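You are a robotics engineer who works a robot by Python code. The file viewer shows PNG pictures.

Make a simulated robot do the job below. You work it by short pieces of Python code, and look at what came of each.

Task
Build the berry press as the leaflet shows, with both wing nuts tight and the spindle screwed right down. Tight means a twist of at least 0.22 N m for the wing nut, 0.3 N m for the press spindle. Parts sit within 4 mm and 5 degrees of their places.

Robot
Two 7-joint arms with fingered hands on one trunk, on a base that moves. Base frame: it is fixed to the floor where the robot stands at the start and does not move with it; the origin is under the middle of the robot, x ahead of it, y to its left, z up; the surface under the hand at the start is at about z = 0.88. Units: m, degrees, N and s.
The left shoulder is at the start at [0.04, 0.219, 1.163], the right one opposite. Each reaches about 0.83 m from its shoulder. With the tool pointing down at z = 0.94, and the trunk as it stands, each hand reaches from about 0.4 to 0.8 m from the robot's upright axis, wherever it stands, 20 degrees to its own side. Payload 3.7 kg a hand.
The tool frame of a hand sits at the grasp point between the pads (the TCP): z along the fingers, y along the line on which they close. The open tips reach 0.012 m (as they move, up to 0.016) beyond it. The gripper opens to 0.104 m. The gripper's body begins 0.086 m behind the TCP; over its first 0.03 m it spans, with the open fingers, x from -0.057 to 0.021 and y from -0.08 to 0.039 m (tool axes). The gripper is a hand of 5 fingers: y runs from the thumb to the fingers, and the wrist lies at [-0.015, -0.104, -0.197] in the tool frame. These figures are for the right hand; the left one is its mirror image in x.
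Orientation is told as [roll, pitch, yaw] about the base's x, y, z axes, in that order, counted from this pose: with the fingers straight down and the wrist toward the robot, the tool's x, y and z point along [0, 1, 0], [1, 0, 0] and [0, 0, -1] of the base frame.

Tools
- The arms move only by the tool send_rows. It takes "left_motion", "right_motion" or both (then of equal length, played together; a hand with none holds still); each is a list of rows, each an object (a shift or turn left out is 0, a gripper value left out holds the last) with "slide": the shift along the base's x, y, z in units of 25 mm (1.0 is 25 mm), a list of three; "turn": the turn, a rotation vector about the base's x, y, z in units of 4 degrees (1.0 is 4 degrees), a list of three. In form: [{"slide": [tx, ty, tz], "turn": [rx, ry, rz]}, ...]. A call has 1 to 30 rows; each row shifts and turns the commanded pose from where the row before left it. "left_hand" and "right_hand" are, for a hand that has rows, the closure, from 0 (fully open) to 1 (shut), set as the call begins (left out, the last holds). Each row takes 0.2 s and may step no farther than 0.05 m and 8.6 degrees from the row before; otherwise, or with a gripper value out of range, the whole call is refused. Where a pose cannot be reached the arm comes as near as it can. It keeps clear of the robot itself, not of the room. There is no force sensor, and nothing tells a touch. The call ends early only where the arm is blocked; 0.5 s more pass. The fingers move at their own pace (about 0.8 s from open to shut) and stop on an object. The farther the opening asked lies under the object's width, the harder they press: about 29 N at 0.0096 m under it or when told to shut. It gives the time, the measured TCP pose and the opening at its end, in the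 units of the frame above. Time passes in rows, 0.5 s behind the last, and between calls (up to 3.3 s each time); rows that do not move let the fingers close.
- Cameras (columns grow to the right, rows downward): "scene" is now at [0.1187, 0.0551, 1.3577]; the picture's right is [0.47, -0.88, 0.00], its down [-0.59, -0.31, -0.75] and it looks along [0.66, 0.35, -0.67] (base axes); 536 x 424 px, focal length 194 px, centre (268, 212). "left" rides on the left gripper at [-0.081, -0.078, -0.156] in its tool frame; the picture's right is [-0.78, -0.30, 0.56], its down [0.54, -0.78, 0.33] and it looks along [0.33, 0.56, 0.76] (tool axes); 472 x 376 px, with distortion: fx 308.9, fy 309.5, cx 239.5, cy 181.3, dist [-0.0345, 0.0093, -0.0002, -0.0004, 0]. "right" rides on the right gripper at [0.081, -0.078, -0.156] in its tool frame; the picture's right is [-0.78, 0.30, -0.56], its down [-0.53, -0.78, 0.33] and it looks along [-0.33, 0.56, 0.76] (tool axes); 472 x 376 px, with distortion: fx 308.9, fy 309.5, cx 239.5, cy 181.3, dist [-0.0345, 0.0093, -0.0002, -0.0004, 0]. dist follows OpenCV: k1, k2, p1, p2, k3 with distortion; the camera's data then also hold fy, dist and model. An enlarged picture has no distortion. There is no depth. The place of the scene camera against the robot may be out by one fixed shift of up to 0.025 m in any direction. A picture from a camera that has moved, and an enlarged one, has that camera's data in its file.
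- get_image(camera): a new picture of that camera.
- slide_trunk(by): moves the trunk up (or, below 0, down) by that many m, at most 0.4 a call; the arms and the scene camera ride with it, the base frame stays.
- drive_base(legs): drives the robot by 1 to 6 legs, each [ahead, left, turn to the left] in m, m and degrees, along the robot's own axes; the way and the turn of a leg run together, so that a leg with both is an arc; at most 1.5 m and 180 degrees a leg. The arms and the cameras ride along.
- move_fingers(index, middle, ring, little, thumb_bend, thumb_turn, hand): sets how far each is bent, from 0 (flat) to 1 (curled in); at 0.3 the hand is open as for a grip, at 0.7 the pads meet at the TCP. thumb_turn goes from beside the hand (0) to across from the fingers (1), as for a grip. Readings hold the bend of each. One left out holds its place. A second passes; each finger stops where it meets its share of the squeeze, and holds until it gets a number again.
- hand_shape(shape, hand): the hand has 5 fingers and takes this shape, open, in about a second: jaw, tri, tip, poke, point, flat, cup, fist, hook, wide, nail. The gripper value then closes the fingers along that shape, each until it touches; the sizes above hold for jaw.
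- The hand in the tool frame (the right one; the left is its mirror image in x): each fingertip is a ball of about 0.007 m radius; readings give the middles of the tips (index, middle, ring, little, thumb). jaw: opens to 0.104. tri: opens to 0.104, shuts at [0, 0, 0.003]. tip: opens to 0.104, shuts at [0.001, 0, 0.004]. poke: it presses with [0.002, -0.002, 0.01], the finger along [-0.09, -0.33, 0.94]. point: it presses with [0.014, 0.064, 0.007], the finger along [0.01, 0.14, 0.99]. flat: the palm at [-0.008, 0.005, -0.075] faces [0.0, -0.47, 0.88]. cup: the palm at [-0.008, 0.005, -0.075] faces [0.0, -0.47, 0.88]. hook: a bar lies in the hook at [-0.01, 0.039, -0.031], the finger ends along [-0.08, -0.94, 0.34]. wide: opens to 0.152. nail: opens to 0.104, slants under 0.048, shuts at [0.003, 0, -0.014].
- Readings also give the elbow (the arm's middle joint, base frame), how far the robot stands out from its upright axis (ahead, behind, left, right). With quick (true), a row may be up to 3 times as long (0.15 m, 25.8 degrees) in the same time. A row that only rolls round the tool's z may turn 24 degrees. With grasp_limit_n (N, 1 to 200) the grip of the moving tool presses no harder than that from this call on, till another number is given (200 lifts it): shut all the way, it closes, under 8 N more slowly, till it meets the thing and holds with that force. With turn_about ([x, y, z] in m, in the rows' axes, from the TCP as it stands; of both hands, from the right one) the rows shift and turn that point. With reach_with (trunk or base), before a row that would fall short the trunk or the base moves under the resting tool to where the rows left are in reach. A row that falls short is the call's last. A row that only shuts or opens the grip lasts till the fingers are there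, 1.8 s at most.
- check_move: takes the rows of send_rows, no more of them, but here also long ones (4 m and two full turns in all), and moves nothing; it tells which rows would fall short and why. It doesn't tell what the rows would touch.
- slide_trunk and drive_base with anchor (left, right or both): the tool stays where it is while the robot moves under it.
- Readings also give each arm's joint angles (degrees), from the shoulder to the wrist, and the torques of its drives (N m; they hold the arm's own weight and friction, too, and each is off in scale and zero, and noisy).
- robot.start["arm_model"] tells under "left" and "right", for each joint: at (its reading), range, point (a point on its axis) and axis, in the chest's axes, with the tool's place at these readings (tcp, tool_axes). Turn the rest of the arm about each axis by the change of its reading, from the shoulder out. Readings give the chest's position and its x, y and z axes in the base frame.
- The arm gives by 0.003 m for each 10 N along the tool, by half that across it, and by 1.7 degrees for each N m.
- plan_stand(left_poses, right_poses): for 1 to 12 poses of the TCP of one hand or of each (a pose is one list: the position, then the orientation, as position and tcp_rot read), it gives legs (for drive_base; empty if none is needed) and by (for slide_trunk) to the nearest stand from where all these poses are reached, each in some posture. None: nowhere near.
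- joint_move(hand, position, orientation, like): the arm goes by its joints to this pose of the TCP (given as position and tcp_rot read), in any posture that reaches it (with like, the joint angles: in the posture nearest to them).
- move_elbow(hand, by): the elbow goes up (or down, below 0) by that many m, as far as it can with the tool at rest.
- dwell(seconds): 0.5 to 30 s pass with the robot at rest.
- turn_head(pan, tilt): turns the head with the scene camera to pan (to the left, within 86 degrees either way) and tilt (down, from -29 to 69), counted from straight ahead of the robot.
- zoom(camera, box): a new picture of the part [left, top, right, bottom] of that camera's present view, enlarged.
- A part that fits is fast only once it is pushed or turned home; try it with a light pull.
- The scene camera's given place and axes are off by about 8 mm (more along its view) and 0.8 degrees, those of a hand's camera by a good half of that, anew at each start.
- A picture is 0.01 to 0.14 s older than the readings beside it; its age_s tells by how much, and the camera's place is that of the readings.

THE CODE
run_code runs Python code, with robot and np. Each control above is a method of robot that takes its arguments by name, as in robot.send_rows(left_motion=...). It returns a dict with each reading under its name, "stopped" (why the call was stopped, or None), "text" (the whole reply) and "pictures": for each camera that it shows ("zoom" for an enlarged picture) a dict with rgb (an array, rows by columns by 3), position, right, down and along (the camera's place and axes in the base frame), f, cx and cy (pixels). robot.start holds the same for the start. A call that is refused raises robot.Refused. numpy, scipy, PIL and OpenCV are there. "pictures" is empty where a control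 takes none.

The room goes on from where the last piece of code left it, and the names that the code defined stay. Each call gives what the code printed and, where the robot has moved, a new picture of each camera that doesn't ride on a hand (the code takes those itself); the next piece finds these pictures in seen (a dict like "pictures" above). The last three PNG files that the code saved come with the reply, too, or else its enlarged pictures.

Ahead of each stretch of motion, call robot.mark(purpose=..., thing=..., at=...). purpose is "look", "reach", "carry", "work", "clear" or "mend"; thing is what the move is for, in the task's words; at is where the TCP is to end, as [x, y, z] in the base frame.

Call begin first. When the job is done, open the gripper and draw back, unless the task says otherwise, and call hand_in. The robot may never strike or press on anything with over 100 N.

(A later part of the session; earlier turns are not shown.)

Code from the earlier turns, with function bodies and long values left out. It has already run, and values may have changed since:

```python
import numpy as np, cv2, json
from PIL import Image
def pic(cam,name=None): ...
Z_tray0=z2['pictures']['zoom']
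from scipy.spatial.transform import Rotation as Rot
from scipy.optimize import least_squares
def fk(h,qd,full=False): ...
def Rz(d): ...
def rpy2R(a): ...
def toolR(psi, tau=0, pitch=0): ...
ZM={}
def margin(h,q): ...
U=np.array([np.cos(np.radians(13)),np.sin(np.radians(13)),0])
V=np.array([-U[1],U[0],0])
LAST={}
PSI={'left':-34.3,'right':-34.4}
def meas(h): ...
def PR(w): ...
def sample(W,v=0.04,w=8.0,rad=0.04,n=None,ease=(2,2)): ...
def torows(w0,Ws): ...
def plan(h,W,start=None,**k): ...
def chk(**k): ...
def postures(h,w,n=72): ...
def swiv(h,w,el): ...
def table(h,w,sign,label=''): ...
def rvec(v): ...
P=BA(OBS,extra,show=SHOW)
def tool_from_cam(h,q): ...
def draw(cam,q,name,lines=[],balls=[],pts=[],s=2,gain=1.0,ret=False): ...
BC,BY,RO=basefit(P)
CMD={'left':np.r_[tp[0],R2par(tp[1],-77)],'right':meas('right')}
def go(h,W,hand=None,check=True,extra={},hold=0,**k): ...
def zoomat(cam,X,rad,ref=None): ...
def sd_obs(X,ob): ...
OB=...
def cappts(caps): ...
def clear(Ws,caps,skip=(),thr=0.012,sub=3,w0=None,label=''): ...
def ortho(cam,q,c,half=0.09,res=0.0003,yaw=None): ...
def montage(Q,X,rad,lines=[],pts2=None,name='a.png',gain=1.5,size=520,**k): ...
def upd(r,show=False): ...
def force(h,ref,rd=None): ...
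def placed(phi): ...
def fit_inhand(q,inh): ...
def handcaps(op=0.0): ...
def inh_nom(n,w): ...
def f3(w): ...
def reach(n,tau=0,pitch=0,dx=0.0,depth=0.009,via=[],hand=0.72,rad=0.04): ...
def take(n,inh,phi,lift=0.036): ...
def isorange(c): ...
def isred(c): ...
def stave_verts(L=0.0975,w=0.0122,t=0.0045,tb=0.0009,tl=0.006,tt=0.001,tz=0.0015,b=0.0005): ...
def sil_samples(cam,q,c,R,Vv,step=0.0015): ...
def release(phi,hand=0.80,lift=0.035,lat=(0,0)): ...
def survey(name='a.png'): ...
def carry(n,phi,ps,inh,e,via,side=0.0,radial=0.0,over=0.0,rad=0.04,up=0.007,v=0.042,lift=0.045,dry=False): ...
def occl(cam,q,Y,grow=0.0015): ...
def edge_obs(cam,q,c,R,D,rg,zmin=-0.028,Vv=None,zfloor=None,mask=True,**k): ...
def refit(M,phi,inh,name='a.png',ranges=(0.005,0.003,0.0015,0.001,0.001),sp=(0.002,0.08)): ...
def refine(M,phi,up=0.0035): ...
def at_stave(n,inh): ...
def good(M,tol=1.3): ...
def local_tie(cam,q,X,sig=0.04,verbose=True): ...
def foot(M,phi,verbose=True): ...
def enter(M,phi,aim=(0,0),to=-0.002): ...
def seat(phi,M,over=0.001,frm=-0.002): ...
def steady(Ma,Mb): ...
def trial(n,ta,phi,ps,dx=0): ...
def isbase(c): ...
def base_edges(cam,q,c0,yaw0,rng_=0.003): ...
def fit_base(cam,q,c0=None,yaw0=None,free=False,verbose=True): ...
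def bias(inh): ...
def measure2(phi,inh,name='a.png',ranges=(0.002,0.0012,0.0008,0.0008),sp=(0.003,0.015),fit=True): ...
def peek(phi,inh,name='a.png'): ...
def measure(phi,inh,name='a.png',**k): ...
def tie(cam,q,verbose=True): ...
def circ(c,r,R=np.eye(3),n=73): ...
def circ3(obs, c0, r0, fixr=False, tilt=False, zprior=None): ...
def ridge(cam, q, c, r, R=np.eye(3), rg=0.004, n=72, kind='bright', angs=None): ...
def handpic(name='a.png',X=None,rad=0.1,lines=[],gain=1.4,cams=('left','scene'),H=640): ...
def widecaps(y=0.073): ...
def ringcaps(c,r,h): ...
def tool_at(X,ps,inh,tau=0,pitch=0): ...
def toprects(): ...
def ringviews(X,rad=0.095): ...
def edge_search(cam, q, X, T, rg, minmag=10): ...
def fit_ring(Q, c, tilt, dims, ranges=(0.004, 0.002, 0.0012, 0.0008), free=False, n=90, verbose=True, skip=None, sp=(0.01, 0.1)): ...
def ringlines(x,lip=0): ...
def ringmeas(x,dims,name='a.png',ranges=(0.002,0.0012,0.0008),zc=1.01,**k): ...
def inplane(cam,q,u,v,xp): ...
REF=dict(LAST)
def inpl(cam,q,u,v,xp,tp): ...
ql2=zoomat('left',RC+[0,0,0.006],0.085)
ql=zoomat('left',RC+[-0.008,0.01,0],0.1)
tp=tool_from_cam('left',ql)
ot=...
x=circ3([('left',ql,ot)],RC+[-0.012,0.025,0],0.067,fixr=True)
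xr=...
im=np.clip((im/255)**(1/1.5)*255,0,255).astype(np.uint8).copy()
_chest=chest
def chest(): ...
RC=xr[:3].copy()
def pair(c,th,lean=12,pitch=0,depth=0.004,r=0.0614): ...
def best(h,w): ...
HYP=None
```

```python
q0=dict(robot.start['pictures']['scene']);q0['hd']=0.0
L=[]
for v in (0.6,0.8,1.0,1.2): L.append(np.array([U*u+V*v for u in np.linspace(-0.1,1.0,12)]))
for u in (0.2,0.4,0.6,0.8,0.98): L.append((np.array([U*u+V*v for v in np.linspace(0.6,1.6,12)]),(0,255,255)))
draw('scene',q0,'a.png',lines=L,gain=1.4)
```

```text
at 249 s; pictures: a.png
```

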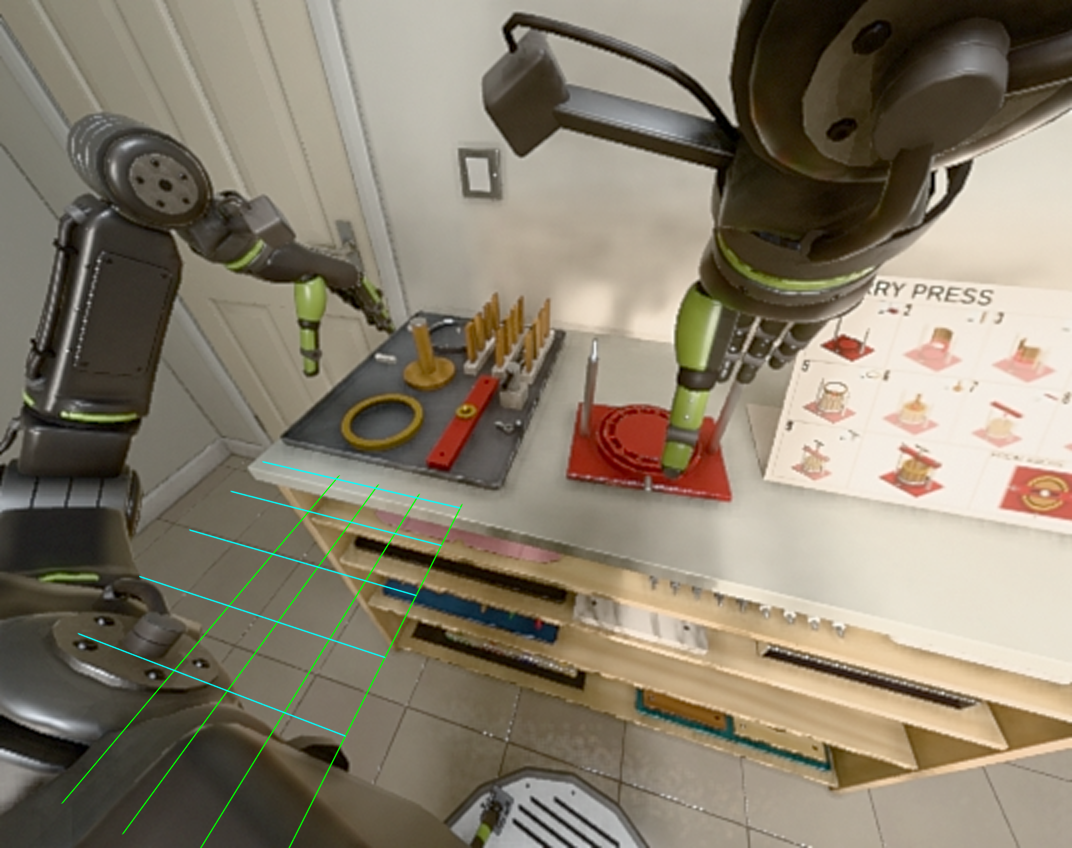

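```python
def pair(c,th,depth=0.004,r=0.0614,lean=(0,15)):
    o={}
    for h,a,tau in (('left',th,-lean[0]),('right',th-180,lean[1])):
        ps=a-180 if h=='left' else a+180
        R=toolR(ps,tau,0);o[h]=np.r_[np.array(c)+Rz(a)@[r,0,-depth]-R@[0,-0.001,0.003],ps,tau,0]
    return o
AX=np.array([0.1029,0.1041,0])
def rotw(w,d): return np.r_[AX+Rz(d)@(w[:3]-AX),w[3]+d,w[4],w[5]]
H1=48;PK=pair(RC,136);print(PK)
ready=PK['right']+[-0.0,-0.04,0.30,0,0,0];rd0=rotw(ready,-34.3-H1);print(rd0)
HYP=(0.103,0.104,H1)
for lab,w in (('pick',PK['right']),('ready',ready)):
    q,el=postures('right',w,120);s=swiv('right',w,el);m=margin('right',q);k=np.where((q[:,5]<0)&(s>60)&(s<100))[0];j=k[m[k].argmax()];print(lab,np.round(q[j]),m[j],s[j],el[j]);ql_=q[j]
table('left',PK['left'],-1);table('right',PK['right'],-1)
HYP=None
wr=CMD['right']+[0,-0.01,0.10,0,0,0];print(chk(right_motion=plan('right',[wr],start=CMD['right'])[0])[:200])
qs,el=postures('right',wr,120);q0_=qs[np.abs(qs-np.array(LAST['right_joint angles'])).max(1).argmin()];print(np.round(q0_))
c,Rc=chest()
for t in np.linspace(0,1,9):
    P_,T_,pts,_=fk('right',q0_+(ql_-q0_)*t,True);print(np.round(c+Rc@P_,3),'cam',np.round(c+Rc@(P_+T_@[0.086,-0.086,-0.168]),3),'el',np.round(c+Rc@pts[3],3))
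```

```text
{'left': array([  0.3669,   0.6276,   0.899 , -44.    ,   0.    ,   0.    ]), 'right': array([  0.4532,   0.5431,   0.8989, 136.    ,  15.    ,   0.    ])}
[ 0.5453 -0.1896  1.1989 53.7    15.      0.    ]
pick [ 77.  17. -89.  72.  91. -45. -43.] 40.30711526067648 85.35766506055343 [0.5516 0.1575 1.1328]
ready [113.  22. -91.  76. 118. -64. -38.] 44.9291703964291 96.57996945434338 [0.5547 0.1241 1.3226]
                 7  12  18  25  33  40  44  28  12   .   .   .   . |   .   .   .   .   .   .   .   .   .   .   .   .   .
                11  19  26  32  37  39  40  38  24   6   .   .   . |   .   .   .   .   .   .   .   .   .   .   .   .   .
every row is in reach
right fingertips at the last pose, as now bent (base frame): [[0.533, -0.147, 1.223], [0.536, -0.158, 1.21], [0.538, -0.172, 1.201], [0.539, -0.196, 1.203], [0.418, -0.169, 1.222
[ 101.   37.  -79.   87.  -49.   62. -158.]
[ 0.476 -0.161  1.223] cam [ 0.403 -0.234  1.403] el [ 0.126 -0.392  1.259]
[ 0.505 -0.121  1.322] cam [ 0.433 -0.27   1.447] el [ 0.134 -0.387  1.266]
[ 0.541 -0.134  1.413] cam [ 0.464 -0.322  1.454] el [ 0.142 -0.381  1.274]
[ 0.586 -0.185  1.464] cam [ 0.489 -0.363  1.42 ] el [ 0.15  -0.376  1.282]
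[ 0.629 -0.247  1.459] cam [ 0.497 -0.372  1.36 ] el [ 0.157 -0.369  1.29 ]
[ 0.657 -0.289  1.402] cam [ 0.483 -0.343  1.304] el [ 0.164 -0.363  1.298]
[ 0.655 -0.291  1.318] cam [ 0.452 -0.288  1.278] el [ 0.171 -0.355  1.306]
[ 0.616 -0.253  1.241] cam [ 0.417 -0.228  1.292] el [ 0.177 -0.348  1.315]
[ 0.546 -0.19   1.2  ] cam [ 0.393 -0.184  1.339] el [ 0.183 -0.34   1.323]
at 249 s; pictures: scene
```

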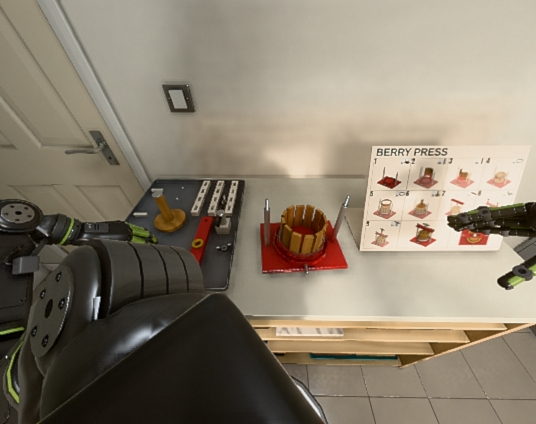

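```python
def armgap(h,w,smin=35,smax=110):
    q,el=postures(h,w,72)
    if len(q)==0: return None
    s=swiv(h,w,el);m=margin(h,q);k=np.where((q[:,5]<0)&(s>smin)&(s<smax))[0]
    if len(k)==0: return None
    p,R=PR(w);Wp=p+R@[.015*(1 if h=='left' else -1),-.104,-.197];c,Rc=chest();S=c+Rc@ZM[h]['pts'][1];worst=(9,)
    for j in k:
        Y=np.vstack([np.linspace(S,el[j],8),np.linspace(el[j],Wp,12)]);rr=np.r_[[.06]*8,np.linspace(.06,.045,12)]
        for n,ob in OB.items():
            d=(sd_obs(Y,ob)-rr).min()
            if d<worst[0]: worst=(round(float(d),3),n,int(s[j]))
    return int(m[k].max()),worst
print(AX@U,AX@V)
for v in (0.2,0.28,0.36):
  for hd in (13,25,37):
    a=U*0.122+V*v;HYP=(a[0],a[1],hd)
    for th in (120,136):
        p=pair(RC,th);print('v',v,'hd',hd,'th',th,'L',armgap('left',p['left']),'R',armgap('right',p['right']))
for v,hd in ((0.078,-20),(0.078,-34),(0.04,-20),(0.12,-25)):
    a=U*0.122+V*v;HYP=(a[0],a[1],hd);p=pair(np.r_[BC[:2],1.012],62.5);print('place v',v,'hd',hd,'L',armgap('left',p['left']),'R',armgap('right',p['right']))
HYP=None
```

```text
0.12368008442359706 0.07828446025215928
v 0.2 hd 13 th 120 L (42, (0.09, 'table', 36)) R (17, (0.064, 'rodL', 79))
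v 0.2 hd 13 th 136 L (32, (0.102, 'table', 36)) R (11, (0.064, 'rodL', 78))
v 0.2 hd 25 th 120 L (51, (0.103, 'table', 39)) R (33, (0.026, 'S167', 57))
v 0.2 hd 25 th 136 L (40, (0.112, 'table', 39)) R (29, (0.025, 'rodL', 72))
v 0.2 hd 37 th 120 L (49, (0.113, 'table', 37)) R (46, (-0.009, 'S167', 59))
v 0.2 hd 37 th 136 L (51, (0.118, 'table', 37)) R (46, (-0.011, 'rodL', 75))
v 0.28 hd 13 th 120 L (33, (0.08, 'table', 35)) R (32, (0.045, 'table', 36))
v 0.28 hd 13 th 136 L (23, (0.093, 'table', 35)) R (27, (0.056, 'rodL', 75))
v 0.28 hd 25 th 120 L (43, (0.095, 'table', 39)) R (45, (0.026, 'S167', 63))
v 0.28 hd 25 th 136 L (32, (0.103, 'table', 38)) R (44, (0.023, 'rodL', 78))
v 0.28 hd 37 th 120 L (55, (0.103, 'table', 37)) R (33, (-0.003, 'S167', 59))
v 0.28 hd 37 th 136 L (43, (0.11, 'table', 37)) R (44, (-0.006, 'rodL', 75))
v 0.36 hd 13 th 120 L (28, (0.091, 'table', 39)) R (45, (0.032, 'table', 37))
v 0.36 hd 13 th 136 L (18, (0.095, 'table', 39)) R (41, (0.05, 'table', 37))
v 0.36 hd 25 th 120 L (38, (0.095, 'table', 38)) R (35, (0.019, 'table', 38))
v 0.36 hd 25 th 136 L (28, (0.099, 'table', 38)) R (46, (0.035, 'table', 39))
v 0.36 hd 37 th 120 L (50, (0.101, 'table', 37)) R (24, (0.01, 'table', 39))
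v 0.36 hd 37 th 136 L (38, (0.105, 'table', 37)) R (35, (0.011, 'table', 35))
place v 0.078 hd -20 L (36, (0.063, 'spindle', 37)) R (34, (0.125, 'table', 35))
place v 0.078 hd -34 L (38, (0.042, 'spindle', 38)) R (17, (0.128, 'leaflet', 107))
place v 0.04 hd -20 L (35, (0.064, 'rodL', 38)) R (29, (0.124, 'table', 38))
place v 0.12 hd -25 L (38, (0.058, 'spindle', 37)) R (33, (0.128, 'leaflet', 105))
at 249 s; pictures: none, as the robot has not moved
```

```python
def go2(WL,WR,n=None,hands=(None,None),extra={},check=True,hold=0,**k):
    A={'left':WL,'right':WR};S={h:sample([CMD[h]]+list(A[h]),**k) for h in A};n=n or max(len(s) for s in S.values())
    S={h:sample([CMD[h]]+list(A[h]),n=n,**k) for h in A};return play2(S,hands,extra,check,hold)
def play2(S,hands=(None,None),extra={},check=True,hold=0):
    S={h:np.vstack([S[h]]+[S[h][-1:]]*hold) for h in S};rows={h:torows(CMD[h],S[h]) for h in S};n=len(rows['left'])
    if check:
        t=chk(left_motion=rows['left'][:30],right_motion=rows['right'][:30])
        if not t.startswith('every row'): print(t);raise RuntimeError('not in reach')
    for i in range(0,n,30):
        a={h+'_motion':rows[h][i:i+30] for h in S};a.update(extra)
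        for h,v in zip(('left','right'),hands):
            if v is not None: a[h+'_hand']=float(v)
        r=upd(robot.send_rows(**a))
        for h in S: CMD[h]=S[h][min(i+29,n-1)].copy();PSI[h]=CMD[h][3]
        if r.get('stopped'): print(r['text']);break
    for h in S: print(h,n,'rows t',LAST['clock'],'err',np.round((meas(h)-CMD[h])*[1e3,1e3,1e3,1,1,1],1),'open',LAST[h+'_opening'],'q',LAST[h+'_joint angles'],'el',LAST[h+'_elbow'])
TH=130;PK=pair(RC,TH);hl=PK['left']+[0,0,0.06,0,0,0]
robot.mark(purpose='mend',thing='brass ring (both hands)',at=f3(PK['left']))
go2([CMD['left']+[0,0,0.025,0,0,0],hl],[CMD['right']+[0,-0.01,0.107,0,0,0]],rad=0.02,v=0.035)
a=U*0.122+V*0.27;ST1=np.r_[a[:2],13.0]
def rel(w,frm,to): # same pose against the body, at another stand
    d=to[2]-frm[2];return np.r_[np.r_[to[:2],0]+Rz(d)@(w[:3]-np.r_[frm[:2],0]),w[3]+d,w[4],w[5]]
ST0=np.array(LAST['robot x, y, heading'])
ready=PK['right']+np.r_[-V*0.03,0,0,0];ready[2]=1.22;rd0=rel(ready,ST1,ST0);print(rd0)
q,el=postures('right',rd0,120);s=swiv('right',rd0,el);m=margin('right',q);k=np.where((q[:,5]<0)&(s>70)&(s<100))[0];j=k[m[k].argmax()];print(np.round(q[j]),m[j],s[j],el[j]);LIKE=q[j]
def R2rpy(R):
    a=least_squares(lambda x:Rot.from_matrix(rpy2R(x)@R.T).as_rotvec(),[0,0,np.degrees(np.arctan2(R[1,1],R[0,1]))]);assert a.cost<1e-10;return [float(v) for v in a.x]
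print(R2rpy(PR(rd0)[1]))
```

```text
left 6 rows t 250.7 err [-1.4  0.7 -0.5 -0.3 -0.5 -0.2] open 0.1062 q [-58.3, 21.5, 103.8, 89.1, 97.2, -110.6, -80.6] el [0.1345, 0.5129, 1.0536]
right 6 rows t 250.7 err [ 0.6 -0.5 -0.4  0.   0.1  0. ] open 0.1036 q [101.5, 36.8, -78.4, 85.9, -49.0, 63.2, -157.3] el [0.1295, -0.3901, 1.2583]
[ 0.5333 -0.0392  1.22   82.7    15.      0.    ]
[114.   7. -85.  71. 130. -70. -55.] 29.940186595217995 97.1852925390894 [ 0.2389 -0.2779  1.3326]
[-15.000001123311923, 4.2810710561893605e-07, 82.70000005636138]
at 251 s; pictures: scene
```

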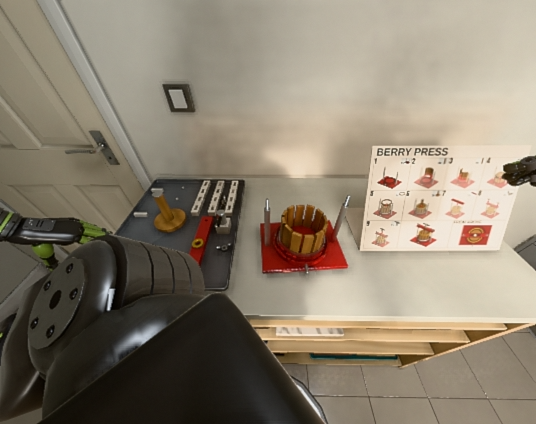

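```python
robot.mark(purpose='reach',thing='brass ring',at=f3(PK['right']))
try:
    r=upd(robot.joint_move(hand='right',position=f3(rd0),orientation=R2rpy(PR(rd0)[1]),like=[float(x) for x in LIKE]))
    CMD['right']=rd0.copy();PSI['right']=rd0[3];print(LAST['clock'],np.round(meas('right')-rd0,4),LAST['right_joint angles'],LAST['right_elbow'])
    upd(robot.hand_shape(shape='tip',hand='right'));upd(robot.hand_shape(shape='tri',hand='left'));print(LAST['clock'],LAST['left_fingertips'],LAST['right_fingertips'])
except robot.Refused as ex: print('refused',ex)
```

```text
255.1 [-0.0005 -0.0004  0.0005  0.0532 -0.1001 -0.207 ] [110.8, 7.1, -79.8, 72.1, 125.2, -73.0, -52.6] [0.2475, -0.284, 1.3198]
256.9 [[-0.0078, 0.0578, 0.0034], [0.0084, 0.0586, 0.0038], [0.0253, -0.0071, -0.0528], [0.0373, -0.0095, -0.0559], [0.0002, -0.0601, 0.0008]] [[0.0006, 0.0585, 0.0016], [-0.0093, -0.0027, -0.0467], [-0.0245, -0.0071, -0.0548], [-0.0363, -0.0089, -0.0618], [-0.0002, -0.0605, 0.0019]]
at 257 s; pictures: scene
```

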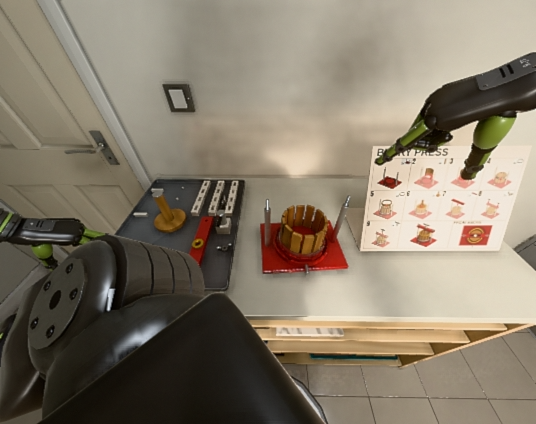

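```python
r=upd(robot.drive_base(legs=[[0,0,47.3],[0,0.19,0]],anchor='left'));print(r['stopped'],LAST['clock'],LAST['robot x, y, heading'],ST1)
STA=np.array(LAST['robot x, y, heading']);HD=STA[2]
print('left',np.round(meas('left')-CMD['left'],4),LAST['left_joint angles'],LAST['left_elbow']);PSI['right']=130;print('right',meas('right'),rel(rd0,ST0,STA))
upd(robot.turn_head(pan=12,tilt=47));print(LAST['chest position'])
```

```text
None 270.7 [0.0568, 0.2877, 13.6] [ 0.0581  0.2905 13.    ]
left [-0.0012  0.0005 -0.0002 -0.2005 -0.3    -0.1   ] [-37.8, 113.3, 17.7, 119.9, 123.6, -30.5, -44.5] [0.0711, 0.8128, 1.2965]
right [  0.4535   0.5119   1.2189 130.9793  14.7998  -0.3103] [  0.4517   0.511    1.22   130.6     15.       0.    ]
[0.0606, 0.2907, 1.2022]
at 273 s; pictures: scene
```

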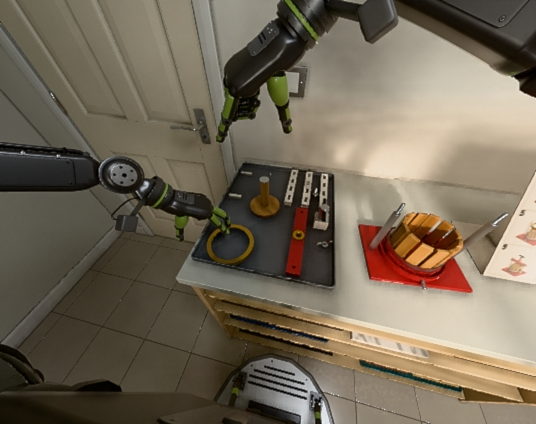

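```python
CMD['right']=meas('right')+[0.0005,0.0004,-0.0005,0,0.1,0.2]
Q={c:zoomat(c,RC,0.095) for c in ('left','scene','right')}
for c in Q:
    try:
        x_,P2=fit_ring({c:Q[c]},RC,[0,0],(0.0558,0.067,0.014),ranges=(0.008,0.005,0.003,0.0015,0.001),sp=(0.01,0.002),skip=lambda cam,kind,a:kind in('ib','ob'))
    except Exception as ex: print(c,ex)
montage(Q,RC,0.09,lines=[circ(RC,0.067),circ(RC,0.0558)],size=620,gain=1.4)
q=zoomat('scene',np.r_[BC[:2],1.0],0.14);draw('scene',q,'b.png',lines=toprects(),pts=[P['shL'],P['shR'],P['shL']+[0,0,0.03],P['shR']+[0,0,0.03]],gain=1.2);QS1=q
```

```text
ring [0.4096 0.5849 0.9005] tilt [-0.09 -0.01] dims [55.8 67.  14. ] {'lit': (26, 26, -0.01), 'lot': (43, 49, 0.0)}
 ring [0.4061 0.5858 0.9011] tilt [-0.   -0.26] dims [55.8 67.  14. ] {'sit': (33, 33, -0.03), 'sot': (41, 44, 0.0)}
 ring [0.4022 0.5861 0.8978] tilt [ 0.   -0.26] dims [55.8 67.  14. ] {'rit': (27, 27, 0.0), 'rot': (29, 40, 0.03)}
at 280 s; pictures: a.png, b.png
```

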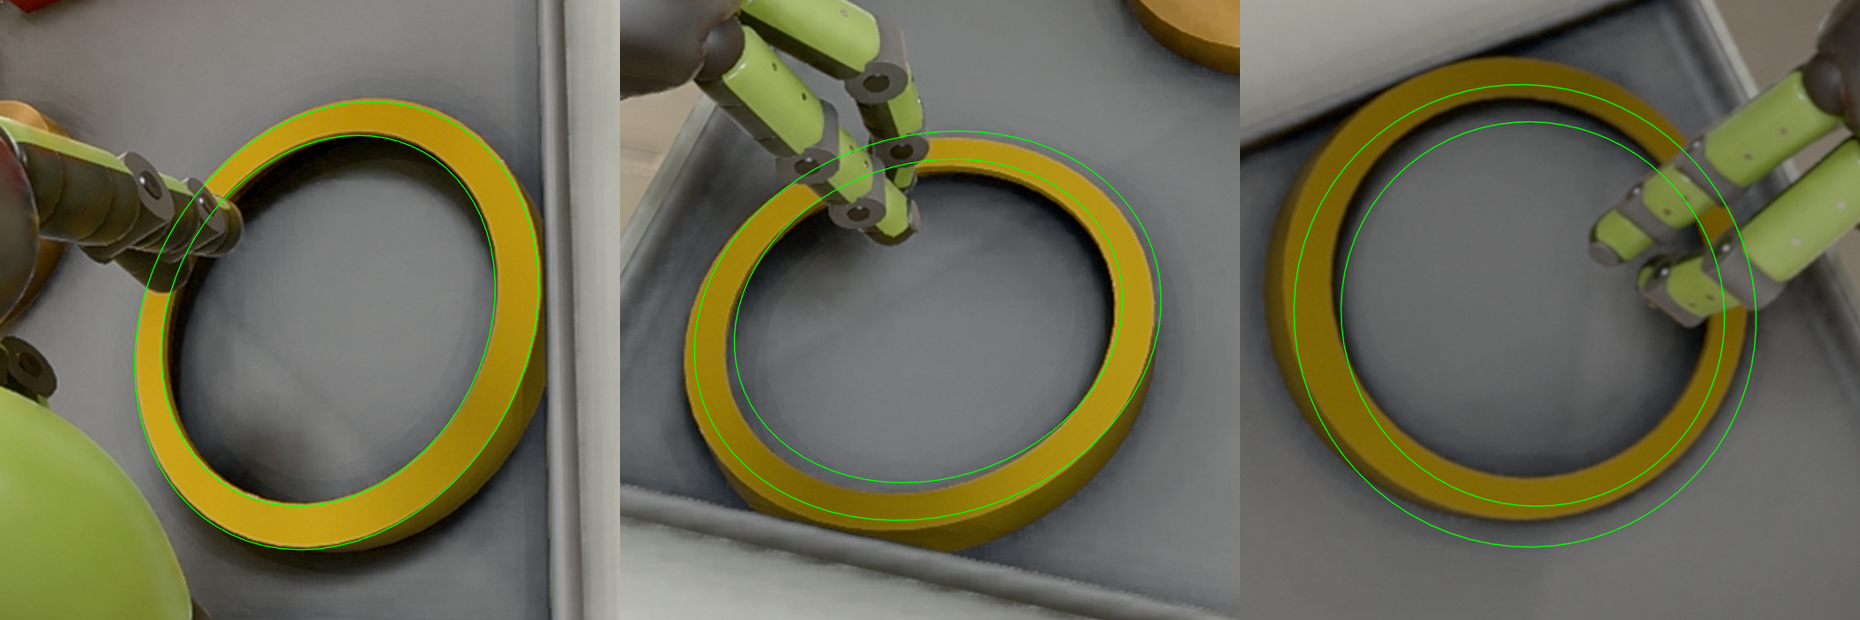

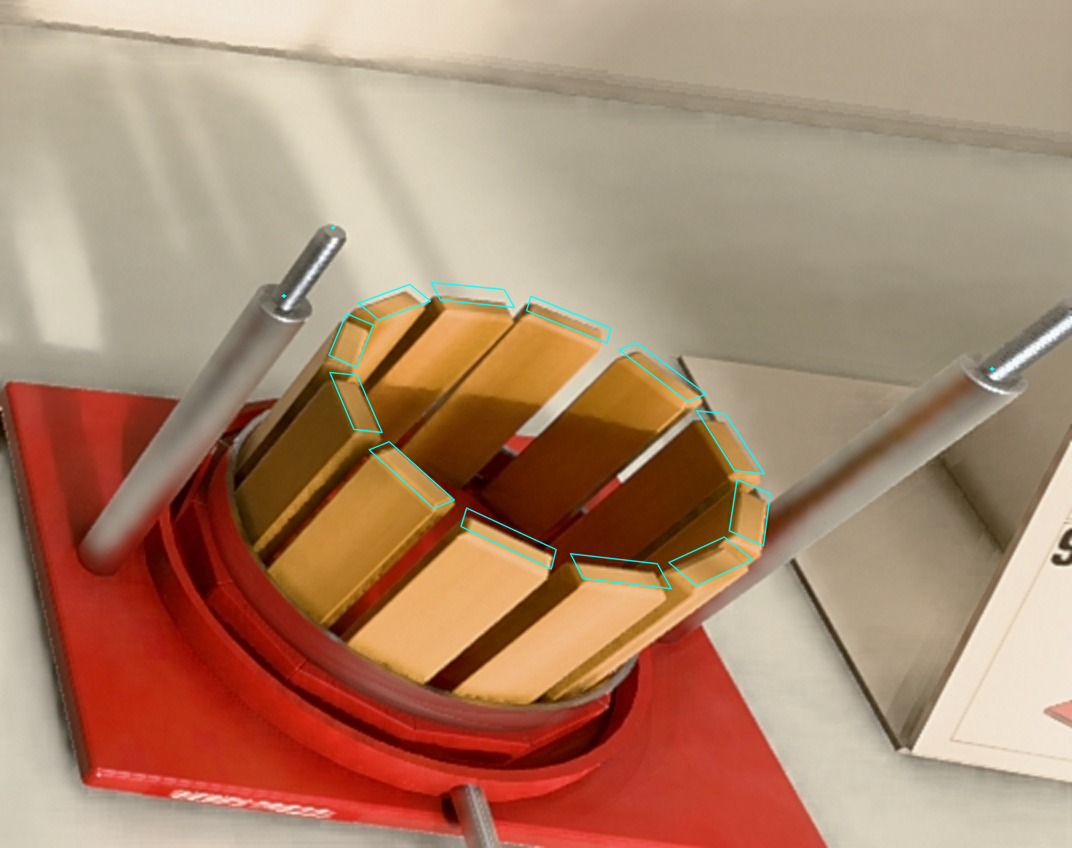

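```python
def mirror(caps): return [((-a[0],a[1],a[2]),(-b[0],b[1],b[2]),r) for a,b,r in caps]
def gap2(wl,wr,cl,cr):
    Xl,rl,_=cappts(cl);Xr,rr,_=cappts(cr);pl,Rl=PR(wl);pr,Rr=PR(wr)
    return round(float((np.linalg.norm((pl+Xl@Rl.T)[:,None]-(pr+Xr@Rr.T)[None],axis=2)-rl[:,None]-rr[None]).min()),4)
PKL=pair(np.array([0.4096,0.5849,0.9005]),TH)['left'];PKR=pair(np.array([0.405,0.5858,0.9]),TH)['right']
WL=[PKL+[0,0,0.035,0,0,0]];WR=[PKR+[0,0,0.15,0,0,0],PKR+[0,0,0.035,0,0,0]]
print(gap2(PKL,PKR,handcaps(0.012),mirror(handcaps(0.012))))
clear([PKR+[0,0,z,0,0,0] for z in (0.15,0.1,0.05,0)],mirror(handcaps(0.012)),thr=0.04,skip=['table']);print(armgap('right',PKR),armgap('left',PKL))
go2(WL,WR,hands=(0.72,0.72),v=0.04,rad=0.05,ease=(2,3))
def ringin(h,c0,ranges=(0.005,0.003,0.0015,0.001),sp=(0.01,0.002),tilt=[0,0]):
    q=zoomat(h,c0,0.1);tp=tool_from_cam(h,q)
    x_,P2=fit_ring({h:q},c0,tilt,(0.0558,0.067,0.014),ranges=ranges,sp=sp,skip=lambda cam,kind,a:kind in('ib','ob'))
    TT=np.array(LAST[h+'_fingertips'])@tp[1].T+tp[0];d=TT-x_[:3]
    print(h,'tips r',np.round(np.hypot(d[:,0],d[:,1])*1e3,1),'ang',np.round(np.degrees(np.arctan2(d[:,1],d[:,0])),1),'z',np.round(d@rvec([x_[3],x_[4],0])[:,2]*1e3,1))
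    return x_,tp,draw(h,q,None,lines=ringlines(x_),balls=[(t,0.007) for t in TT],gain=1.5,ret=True)
def side(ims,name='a.png',H=640): Image.fromarray(np.hstack([cv2.resize(i,(int(i.shape[1]*H/i.shape[0]),H),interpolation=cv2.INTER_AREA) for i in ims])).save(name)
xl,tl,il=ringin('left',np.array([0.4096,0.5849,0.9005]));xr_,tr,ir=ringin('right',np.array([0.405,0.5858,0.9]));side([il,ir])
```

```text
0.0368
 near (mm,row,part): {}
(28, (0.054, 'rodL', 80)) (27, (0.088, 'table', 36))
left 10 rows t 285.9 err [-1.9 -0.4  1.7 -0.2 -0.4 -0.1] open 0.0288 q [-43.0, 114.0, 18.1, 119.5, 122.5, -26.3, -45.7] el [0.0818, 0.8141, 1.2883]
right 10 rows t 285.9 err [-1.1 -1.4  1.9 -0.3  0.1 -0.1] open 0.029 q [85.9, 6.4, -97.8, 82.9, 104.7, -45.0, -52.7] el [0.4599, 0.1425, 1.1779]
 ring [0.4086 0.5844 0.9009] tilt [-0.03 -0.35] dims [55.8 67.  14. ] {'lit': (26, 26, -0.01), 'lot': (31, 37, 0.01)}
left tips r [39.1 38.5 71.4 77.  83. ] ang [144.5 118.4 110.6 103.  130.2] z [30.6 30.8 90.3 97.3 31.6]
 ring [0.4034 0.5857 0.9012] tilt [ 0.07 -0.29] dims [55.8 67.  14. ] {'rit': (25, 29, -0.03), 'rot': (32, 46, 0.0)}
right tips r [37.6 61.3 66.  68.9 81.3] ang [-51.1 -54.4 -43.1 -36.5 -50.8] z [ 33.1  84.3  96.1 105.9  33.5]
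at 286 s; pictures: scene, a.png
```

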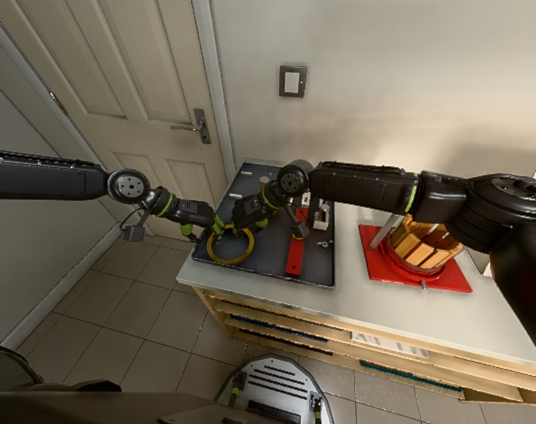

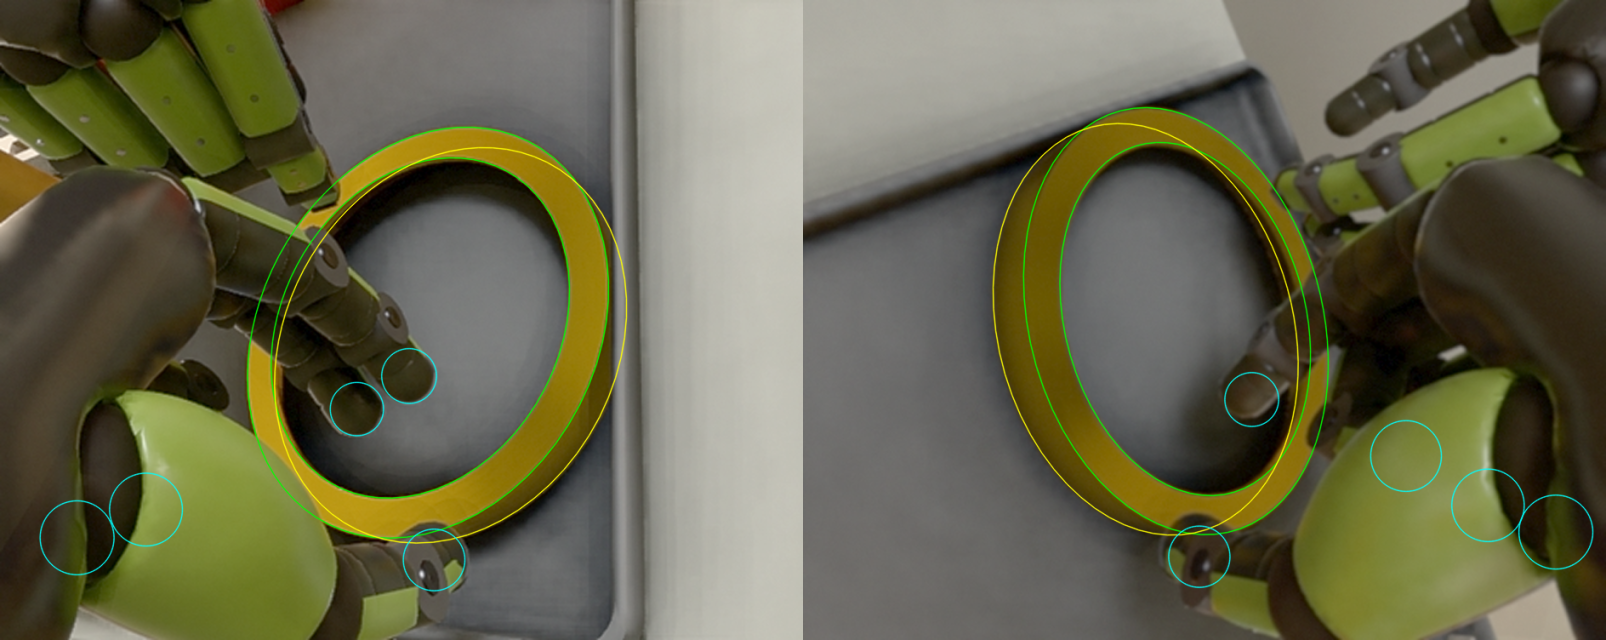

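```python
wl=CMD['left']+[0,0,-0.0348,0,0,0];wr=CMD['right']+np.r_[Rz(-51)@[0.0015,0.0005,-0.0373],0,0,0]
go2([wl],[wr],hands=(0.77,0.77),v=0.012,ease=(1,2),check=False)
xl,tl,il=ringin('left',xl[:3]);xr_,tr,ir=ringin('right',xr_[:3]);side([il,ir]);REF=dict(LAST)
```

```text
left 5 rows t 287.3 err [-2.  -0.7 -0.1 -0.  -0.4 -0.2] open 0.0252 q [-51.9, 115.1, 20.5, 117.4, 122.3, -21.1, -48.6] el [0.0991, 0.8147, 1.275]
right 5 rows t 287.3 err [-2.4 -0.3  1.1 -0.2 -0.  -0.2] open 0.0233 q [82.2, 5.8, -100.1, 80.6, 103.7, -42.2, -55.5] el [0.4601, 0.1486, 1.1561]
 ring [0.4091 0.5855 0.8998] tilt [-0.03 -0.08] dims [55.8 67.  14. ] {'lit': (28, 28, 0.01), 'lot': (19, 26, -0.01)}
left tips r [40.7 40.7 71.7 76.7 80.3] ang [142.5 118.8 110.2 102.9 130.6] z [-4.8 -4.5 55.2 62.3 -3.3]
 ring [0.4034 0.5858 0.9007] tilt [ 0.73 -0.6 ] dims [55.8 67.  14. ] {'rit': (27, 30, 0.01), 'rot': (22, 28, 0.01)}
right tips r [41.3 64.7 68.3 71.3 80.3] ang [-52.9 -54.3 -43.3 -35.  -50.5] z [-4.2 48.  58.7 67.6 -3.6]
at 287 s; pictures: scene, a.png
```

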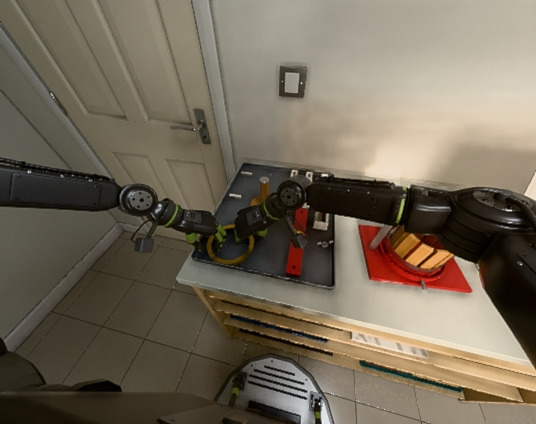

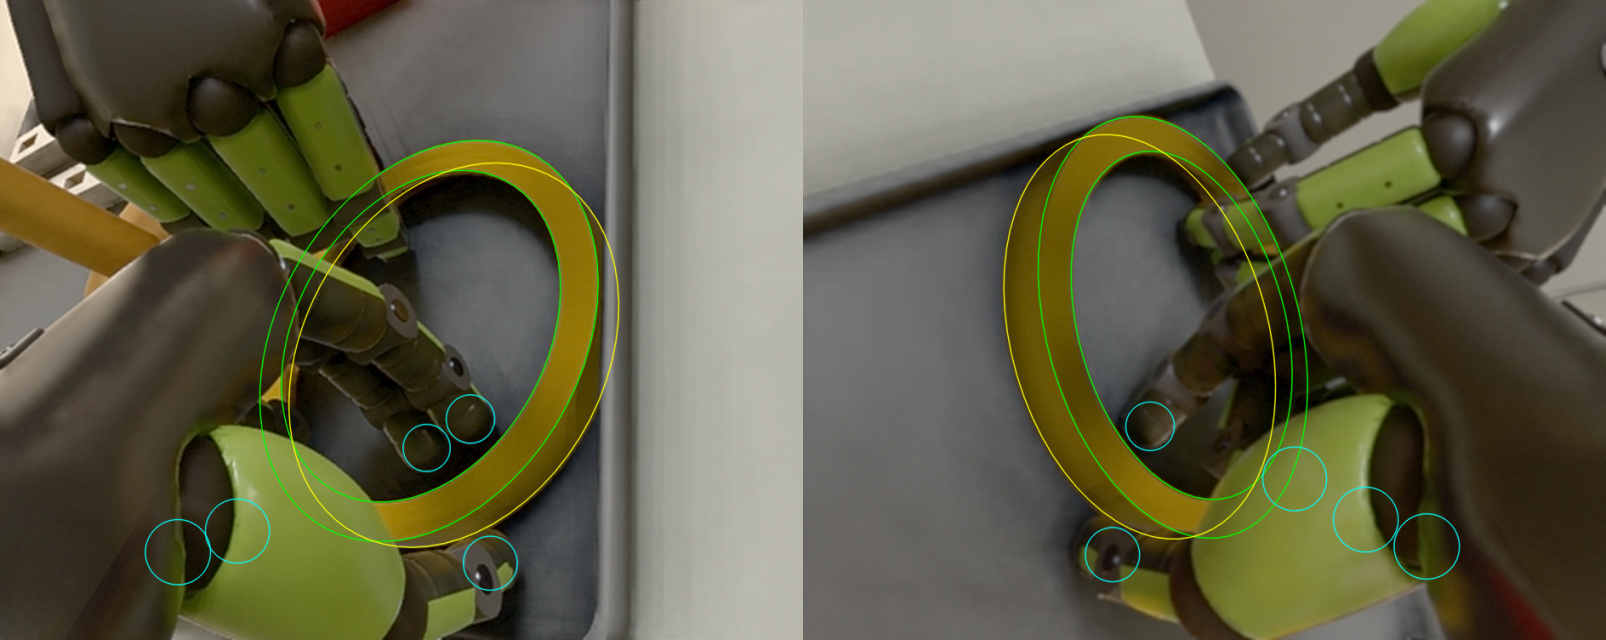

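```python
Z=[{'slide':[0,0,0],'turn':[0,0,0]}]
upd(robot.send_rows(left_motion=Z,right_motion=Z,left_hand=1.0,right_hand=1.0,grasp_limit_n=8))
for h in ('left','right'): print(h,LAST['clock'],LAST[h+'_opening'],[LAST[h+'_fingertips'][i] for i in (0,1,4)],force(h,REF))
if 0.004<LAST['left_opening']<0.014 and 0.004<LAST['right_opening']<0.014:
    robot.mark(purpose='carry',thing='brass ring',at=f3(pair(np.r_[BC[:2],1.012],62.5)['left']))
    play2({h:np.array([CMD[h]+[0,0,dz,0,0,0] for dz in (0.0015,0.004,0.008,0.012,0.015)]) for h in CMD},check=False)
    for h in ('left','right'): print(h,[LAST[h+'_fingertips'][i] for i in (0,1,4)],force(h,REF))
    dz=0.015
else: dz=0
xl,tl,il=ringin('left',xl[:3]+[0,0,dz],sp=(0.01,0.05));xr_,tr,ir=ringin('right',xr_[:3]+[0,0,dz],sp=(0.01,0.05));side([il,ir])
draw('scene',zoomat('scene',xl[:3],0.1),'b.png',gain=1.5)
```

```text
left 289.0 0.0082 [[-0.0091, 0.0075, 0.0041], [0.0079, 0.0075, 0.0035], [-0.0004, -0.0145, 0.002]] [-0.6374 -0.7042  3.7907]
right 289.0 0.0039 [[0.0011, 0.0082, 0.0037], [-0.0087, -0.0039, -0.053], [0.0009, -0.0105, 0.0026]] [-0.9025  0.6087  1.2232]
 ring [0.4096 0.5862 0.8986] tilt [-0.76  0.34] dims [55.8 67.  14. ] {'lit': (25, 27, 0.01), 'lot': (19, 24, -0.01)}
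left tips r [53.6 52.9 71.2 76.  74.6] ang [141.3 123.  111.1 103.6 131.4] z [-3.8 -2.9 61.6 69.  -1.4]
 ring [0.4029 0.5878 0.9   ] tilt [0.78 0.13] dims [55.8 67.  14. ] {'rit': (26, 30, 0.0), 'rot': (17, 26, 0.01)}
right tips r [55.1 67.3 71.1 73.7 73.8] ang [-52.2 -56.3 -45.6 -37.6 -51.8] z [-3.4 54.1 66.1 73.7 -2. ]
at 289 s; pictures: scene, a.png, b.png
```

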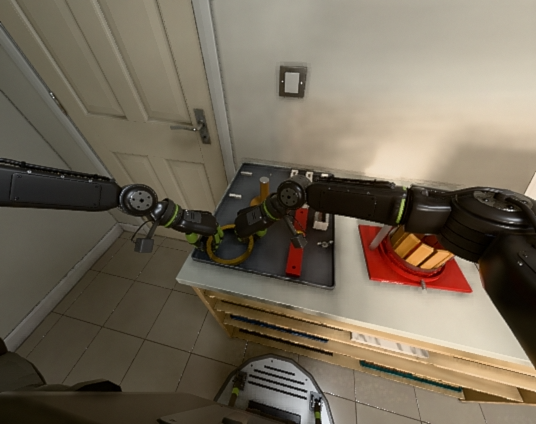

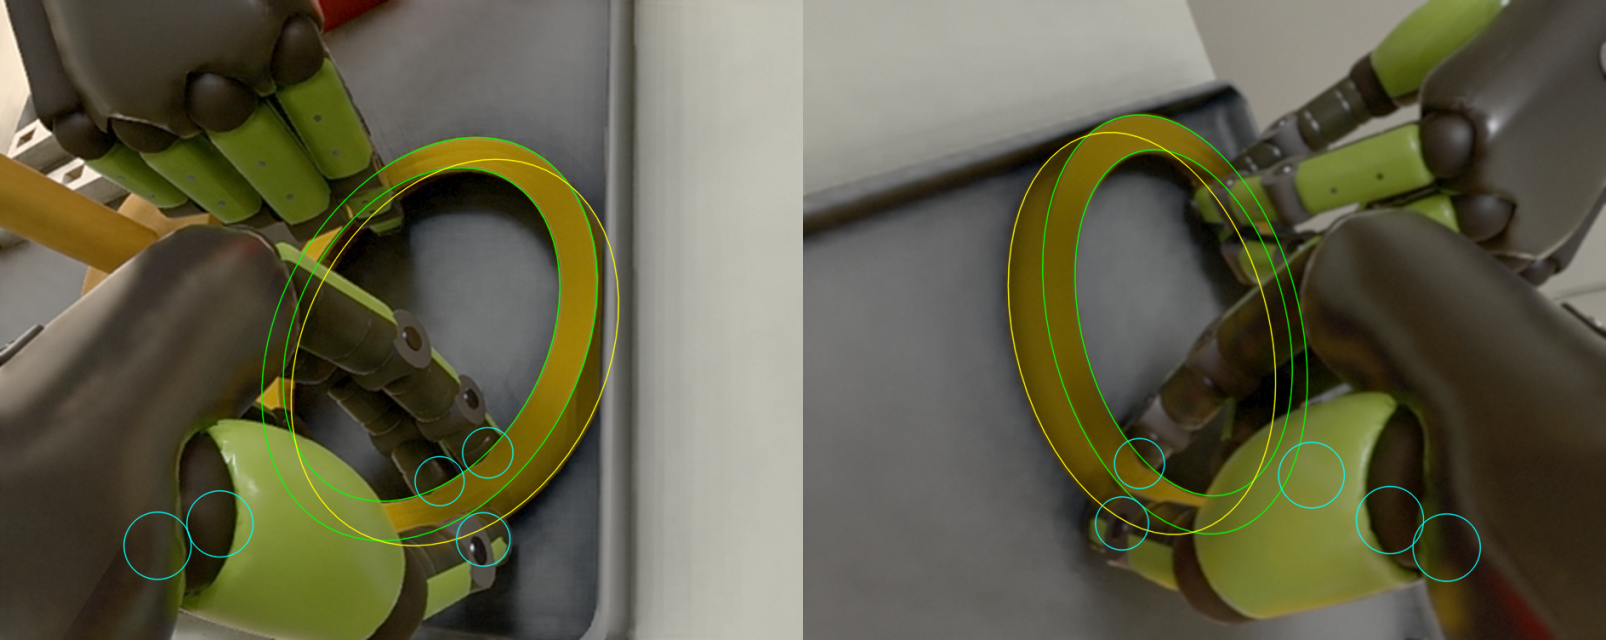

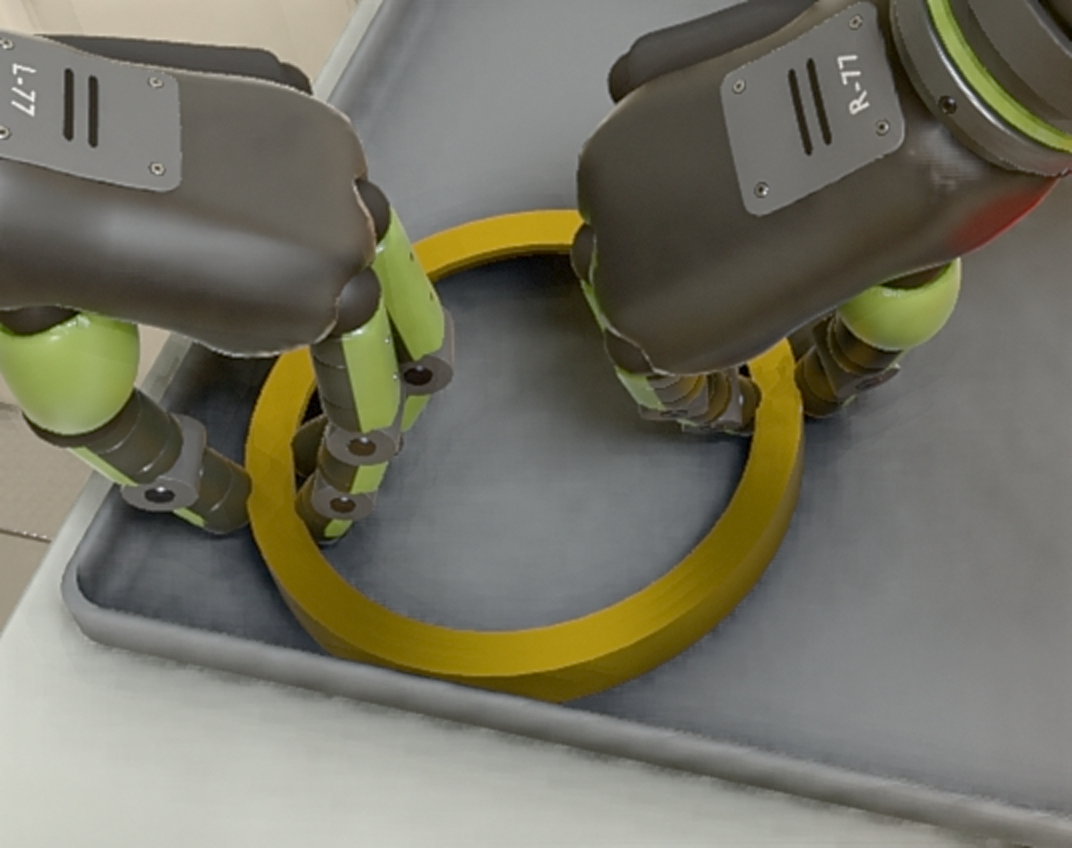

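```python
robot.mark(purpose='carry',thing='brass ring',at=f3(pair(np.r_[BC[:2],1.012],62.5)['left']))
play2({h:np.array([CMD[h]+[0,0,dz,0,0,0] for dz in (0.0015,0.004,0.008,0.012,0.015)]) for h in CMD},check=False)
for h in ('left','right'): print(h,[LAST[h+'_fingertips'][i] for i in (0,1,4)],force(h,REF))
xl,tl,il=ringin('left',xl[:3]+[0,0,0.015],sp=(0.01,0.05));xr_,tr,ir=ringin('right',xr_[:3]+[0,0,0.015],sp=(0.01,0.05));side([il,ir])
draw('scene',zoomat('scene',xl[:3],0.1),'b.png',gain=1.5)
```

```text
left 5 rows t 290.3 err [-2.4 -0.1 -0.5 -0.1 -0.4 -0.4] open 0.0083 q [-48.2, 114.3, 19.5, 118.3, 122.0, -23.5, -47.2] el [0.091, 0.8143, 1.2804]
right 5 rows t 290.3 err [-2.2  0.1  2.5 -0.2 -0.  -0.3] open 0.004 q [83.7, 6.2, -99.2, 81.7, 103.8, -43.3, -54.1] el [0.4558, 0.1467, 1.1647]
left [[-0.0091, 0.0075, 0.0041], [0.0079, 0.0075, 0.0035], [-0.0004, -0.0145, 0.002]] [-0.227  -0.327   3.4284]
right [[0.0011, 0.0082, 0.0037], [-0.0085, -0.002, -0.0582], [0.0009, -0.0105, 0.0026]] [-0.966   0.4565  1.4449]
 ring [0.4089 0.5855 0.9151] tilt [-2.53  2.67] dims [55.8 67.  14. ] {'lit': (26, 27, 0.01), 'lot': (23, 27, 0.01)}
left tips r [52.9 52.2 66.5 73.1 73.9] ang [141.4 122.8 110.5 101.4 131.4] z [-5.9 -4.  66.7 71.7 -3. ]
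 ring [0.4045 0.5858 0.9185] tilt [0.41 1.53] dims [55.8 67.  14. ] {'rit': (28, 29, -0.0), 'rot': (12, 26, 0.02)}
right tips r [53.4 63.8 66.9 67.6 72.1] ang [-53.2 -58.9 -47.  -38.2 -52.5] z [-6.1 56.3 68.3 76.8 -4.4]
at 290 s; pictures: scene, a.png, b.png
```

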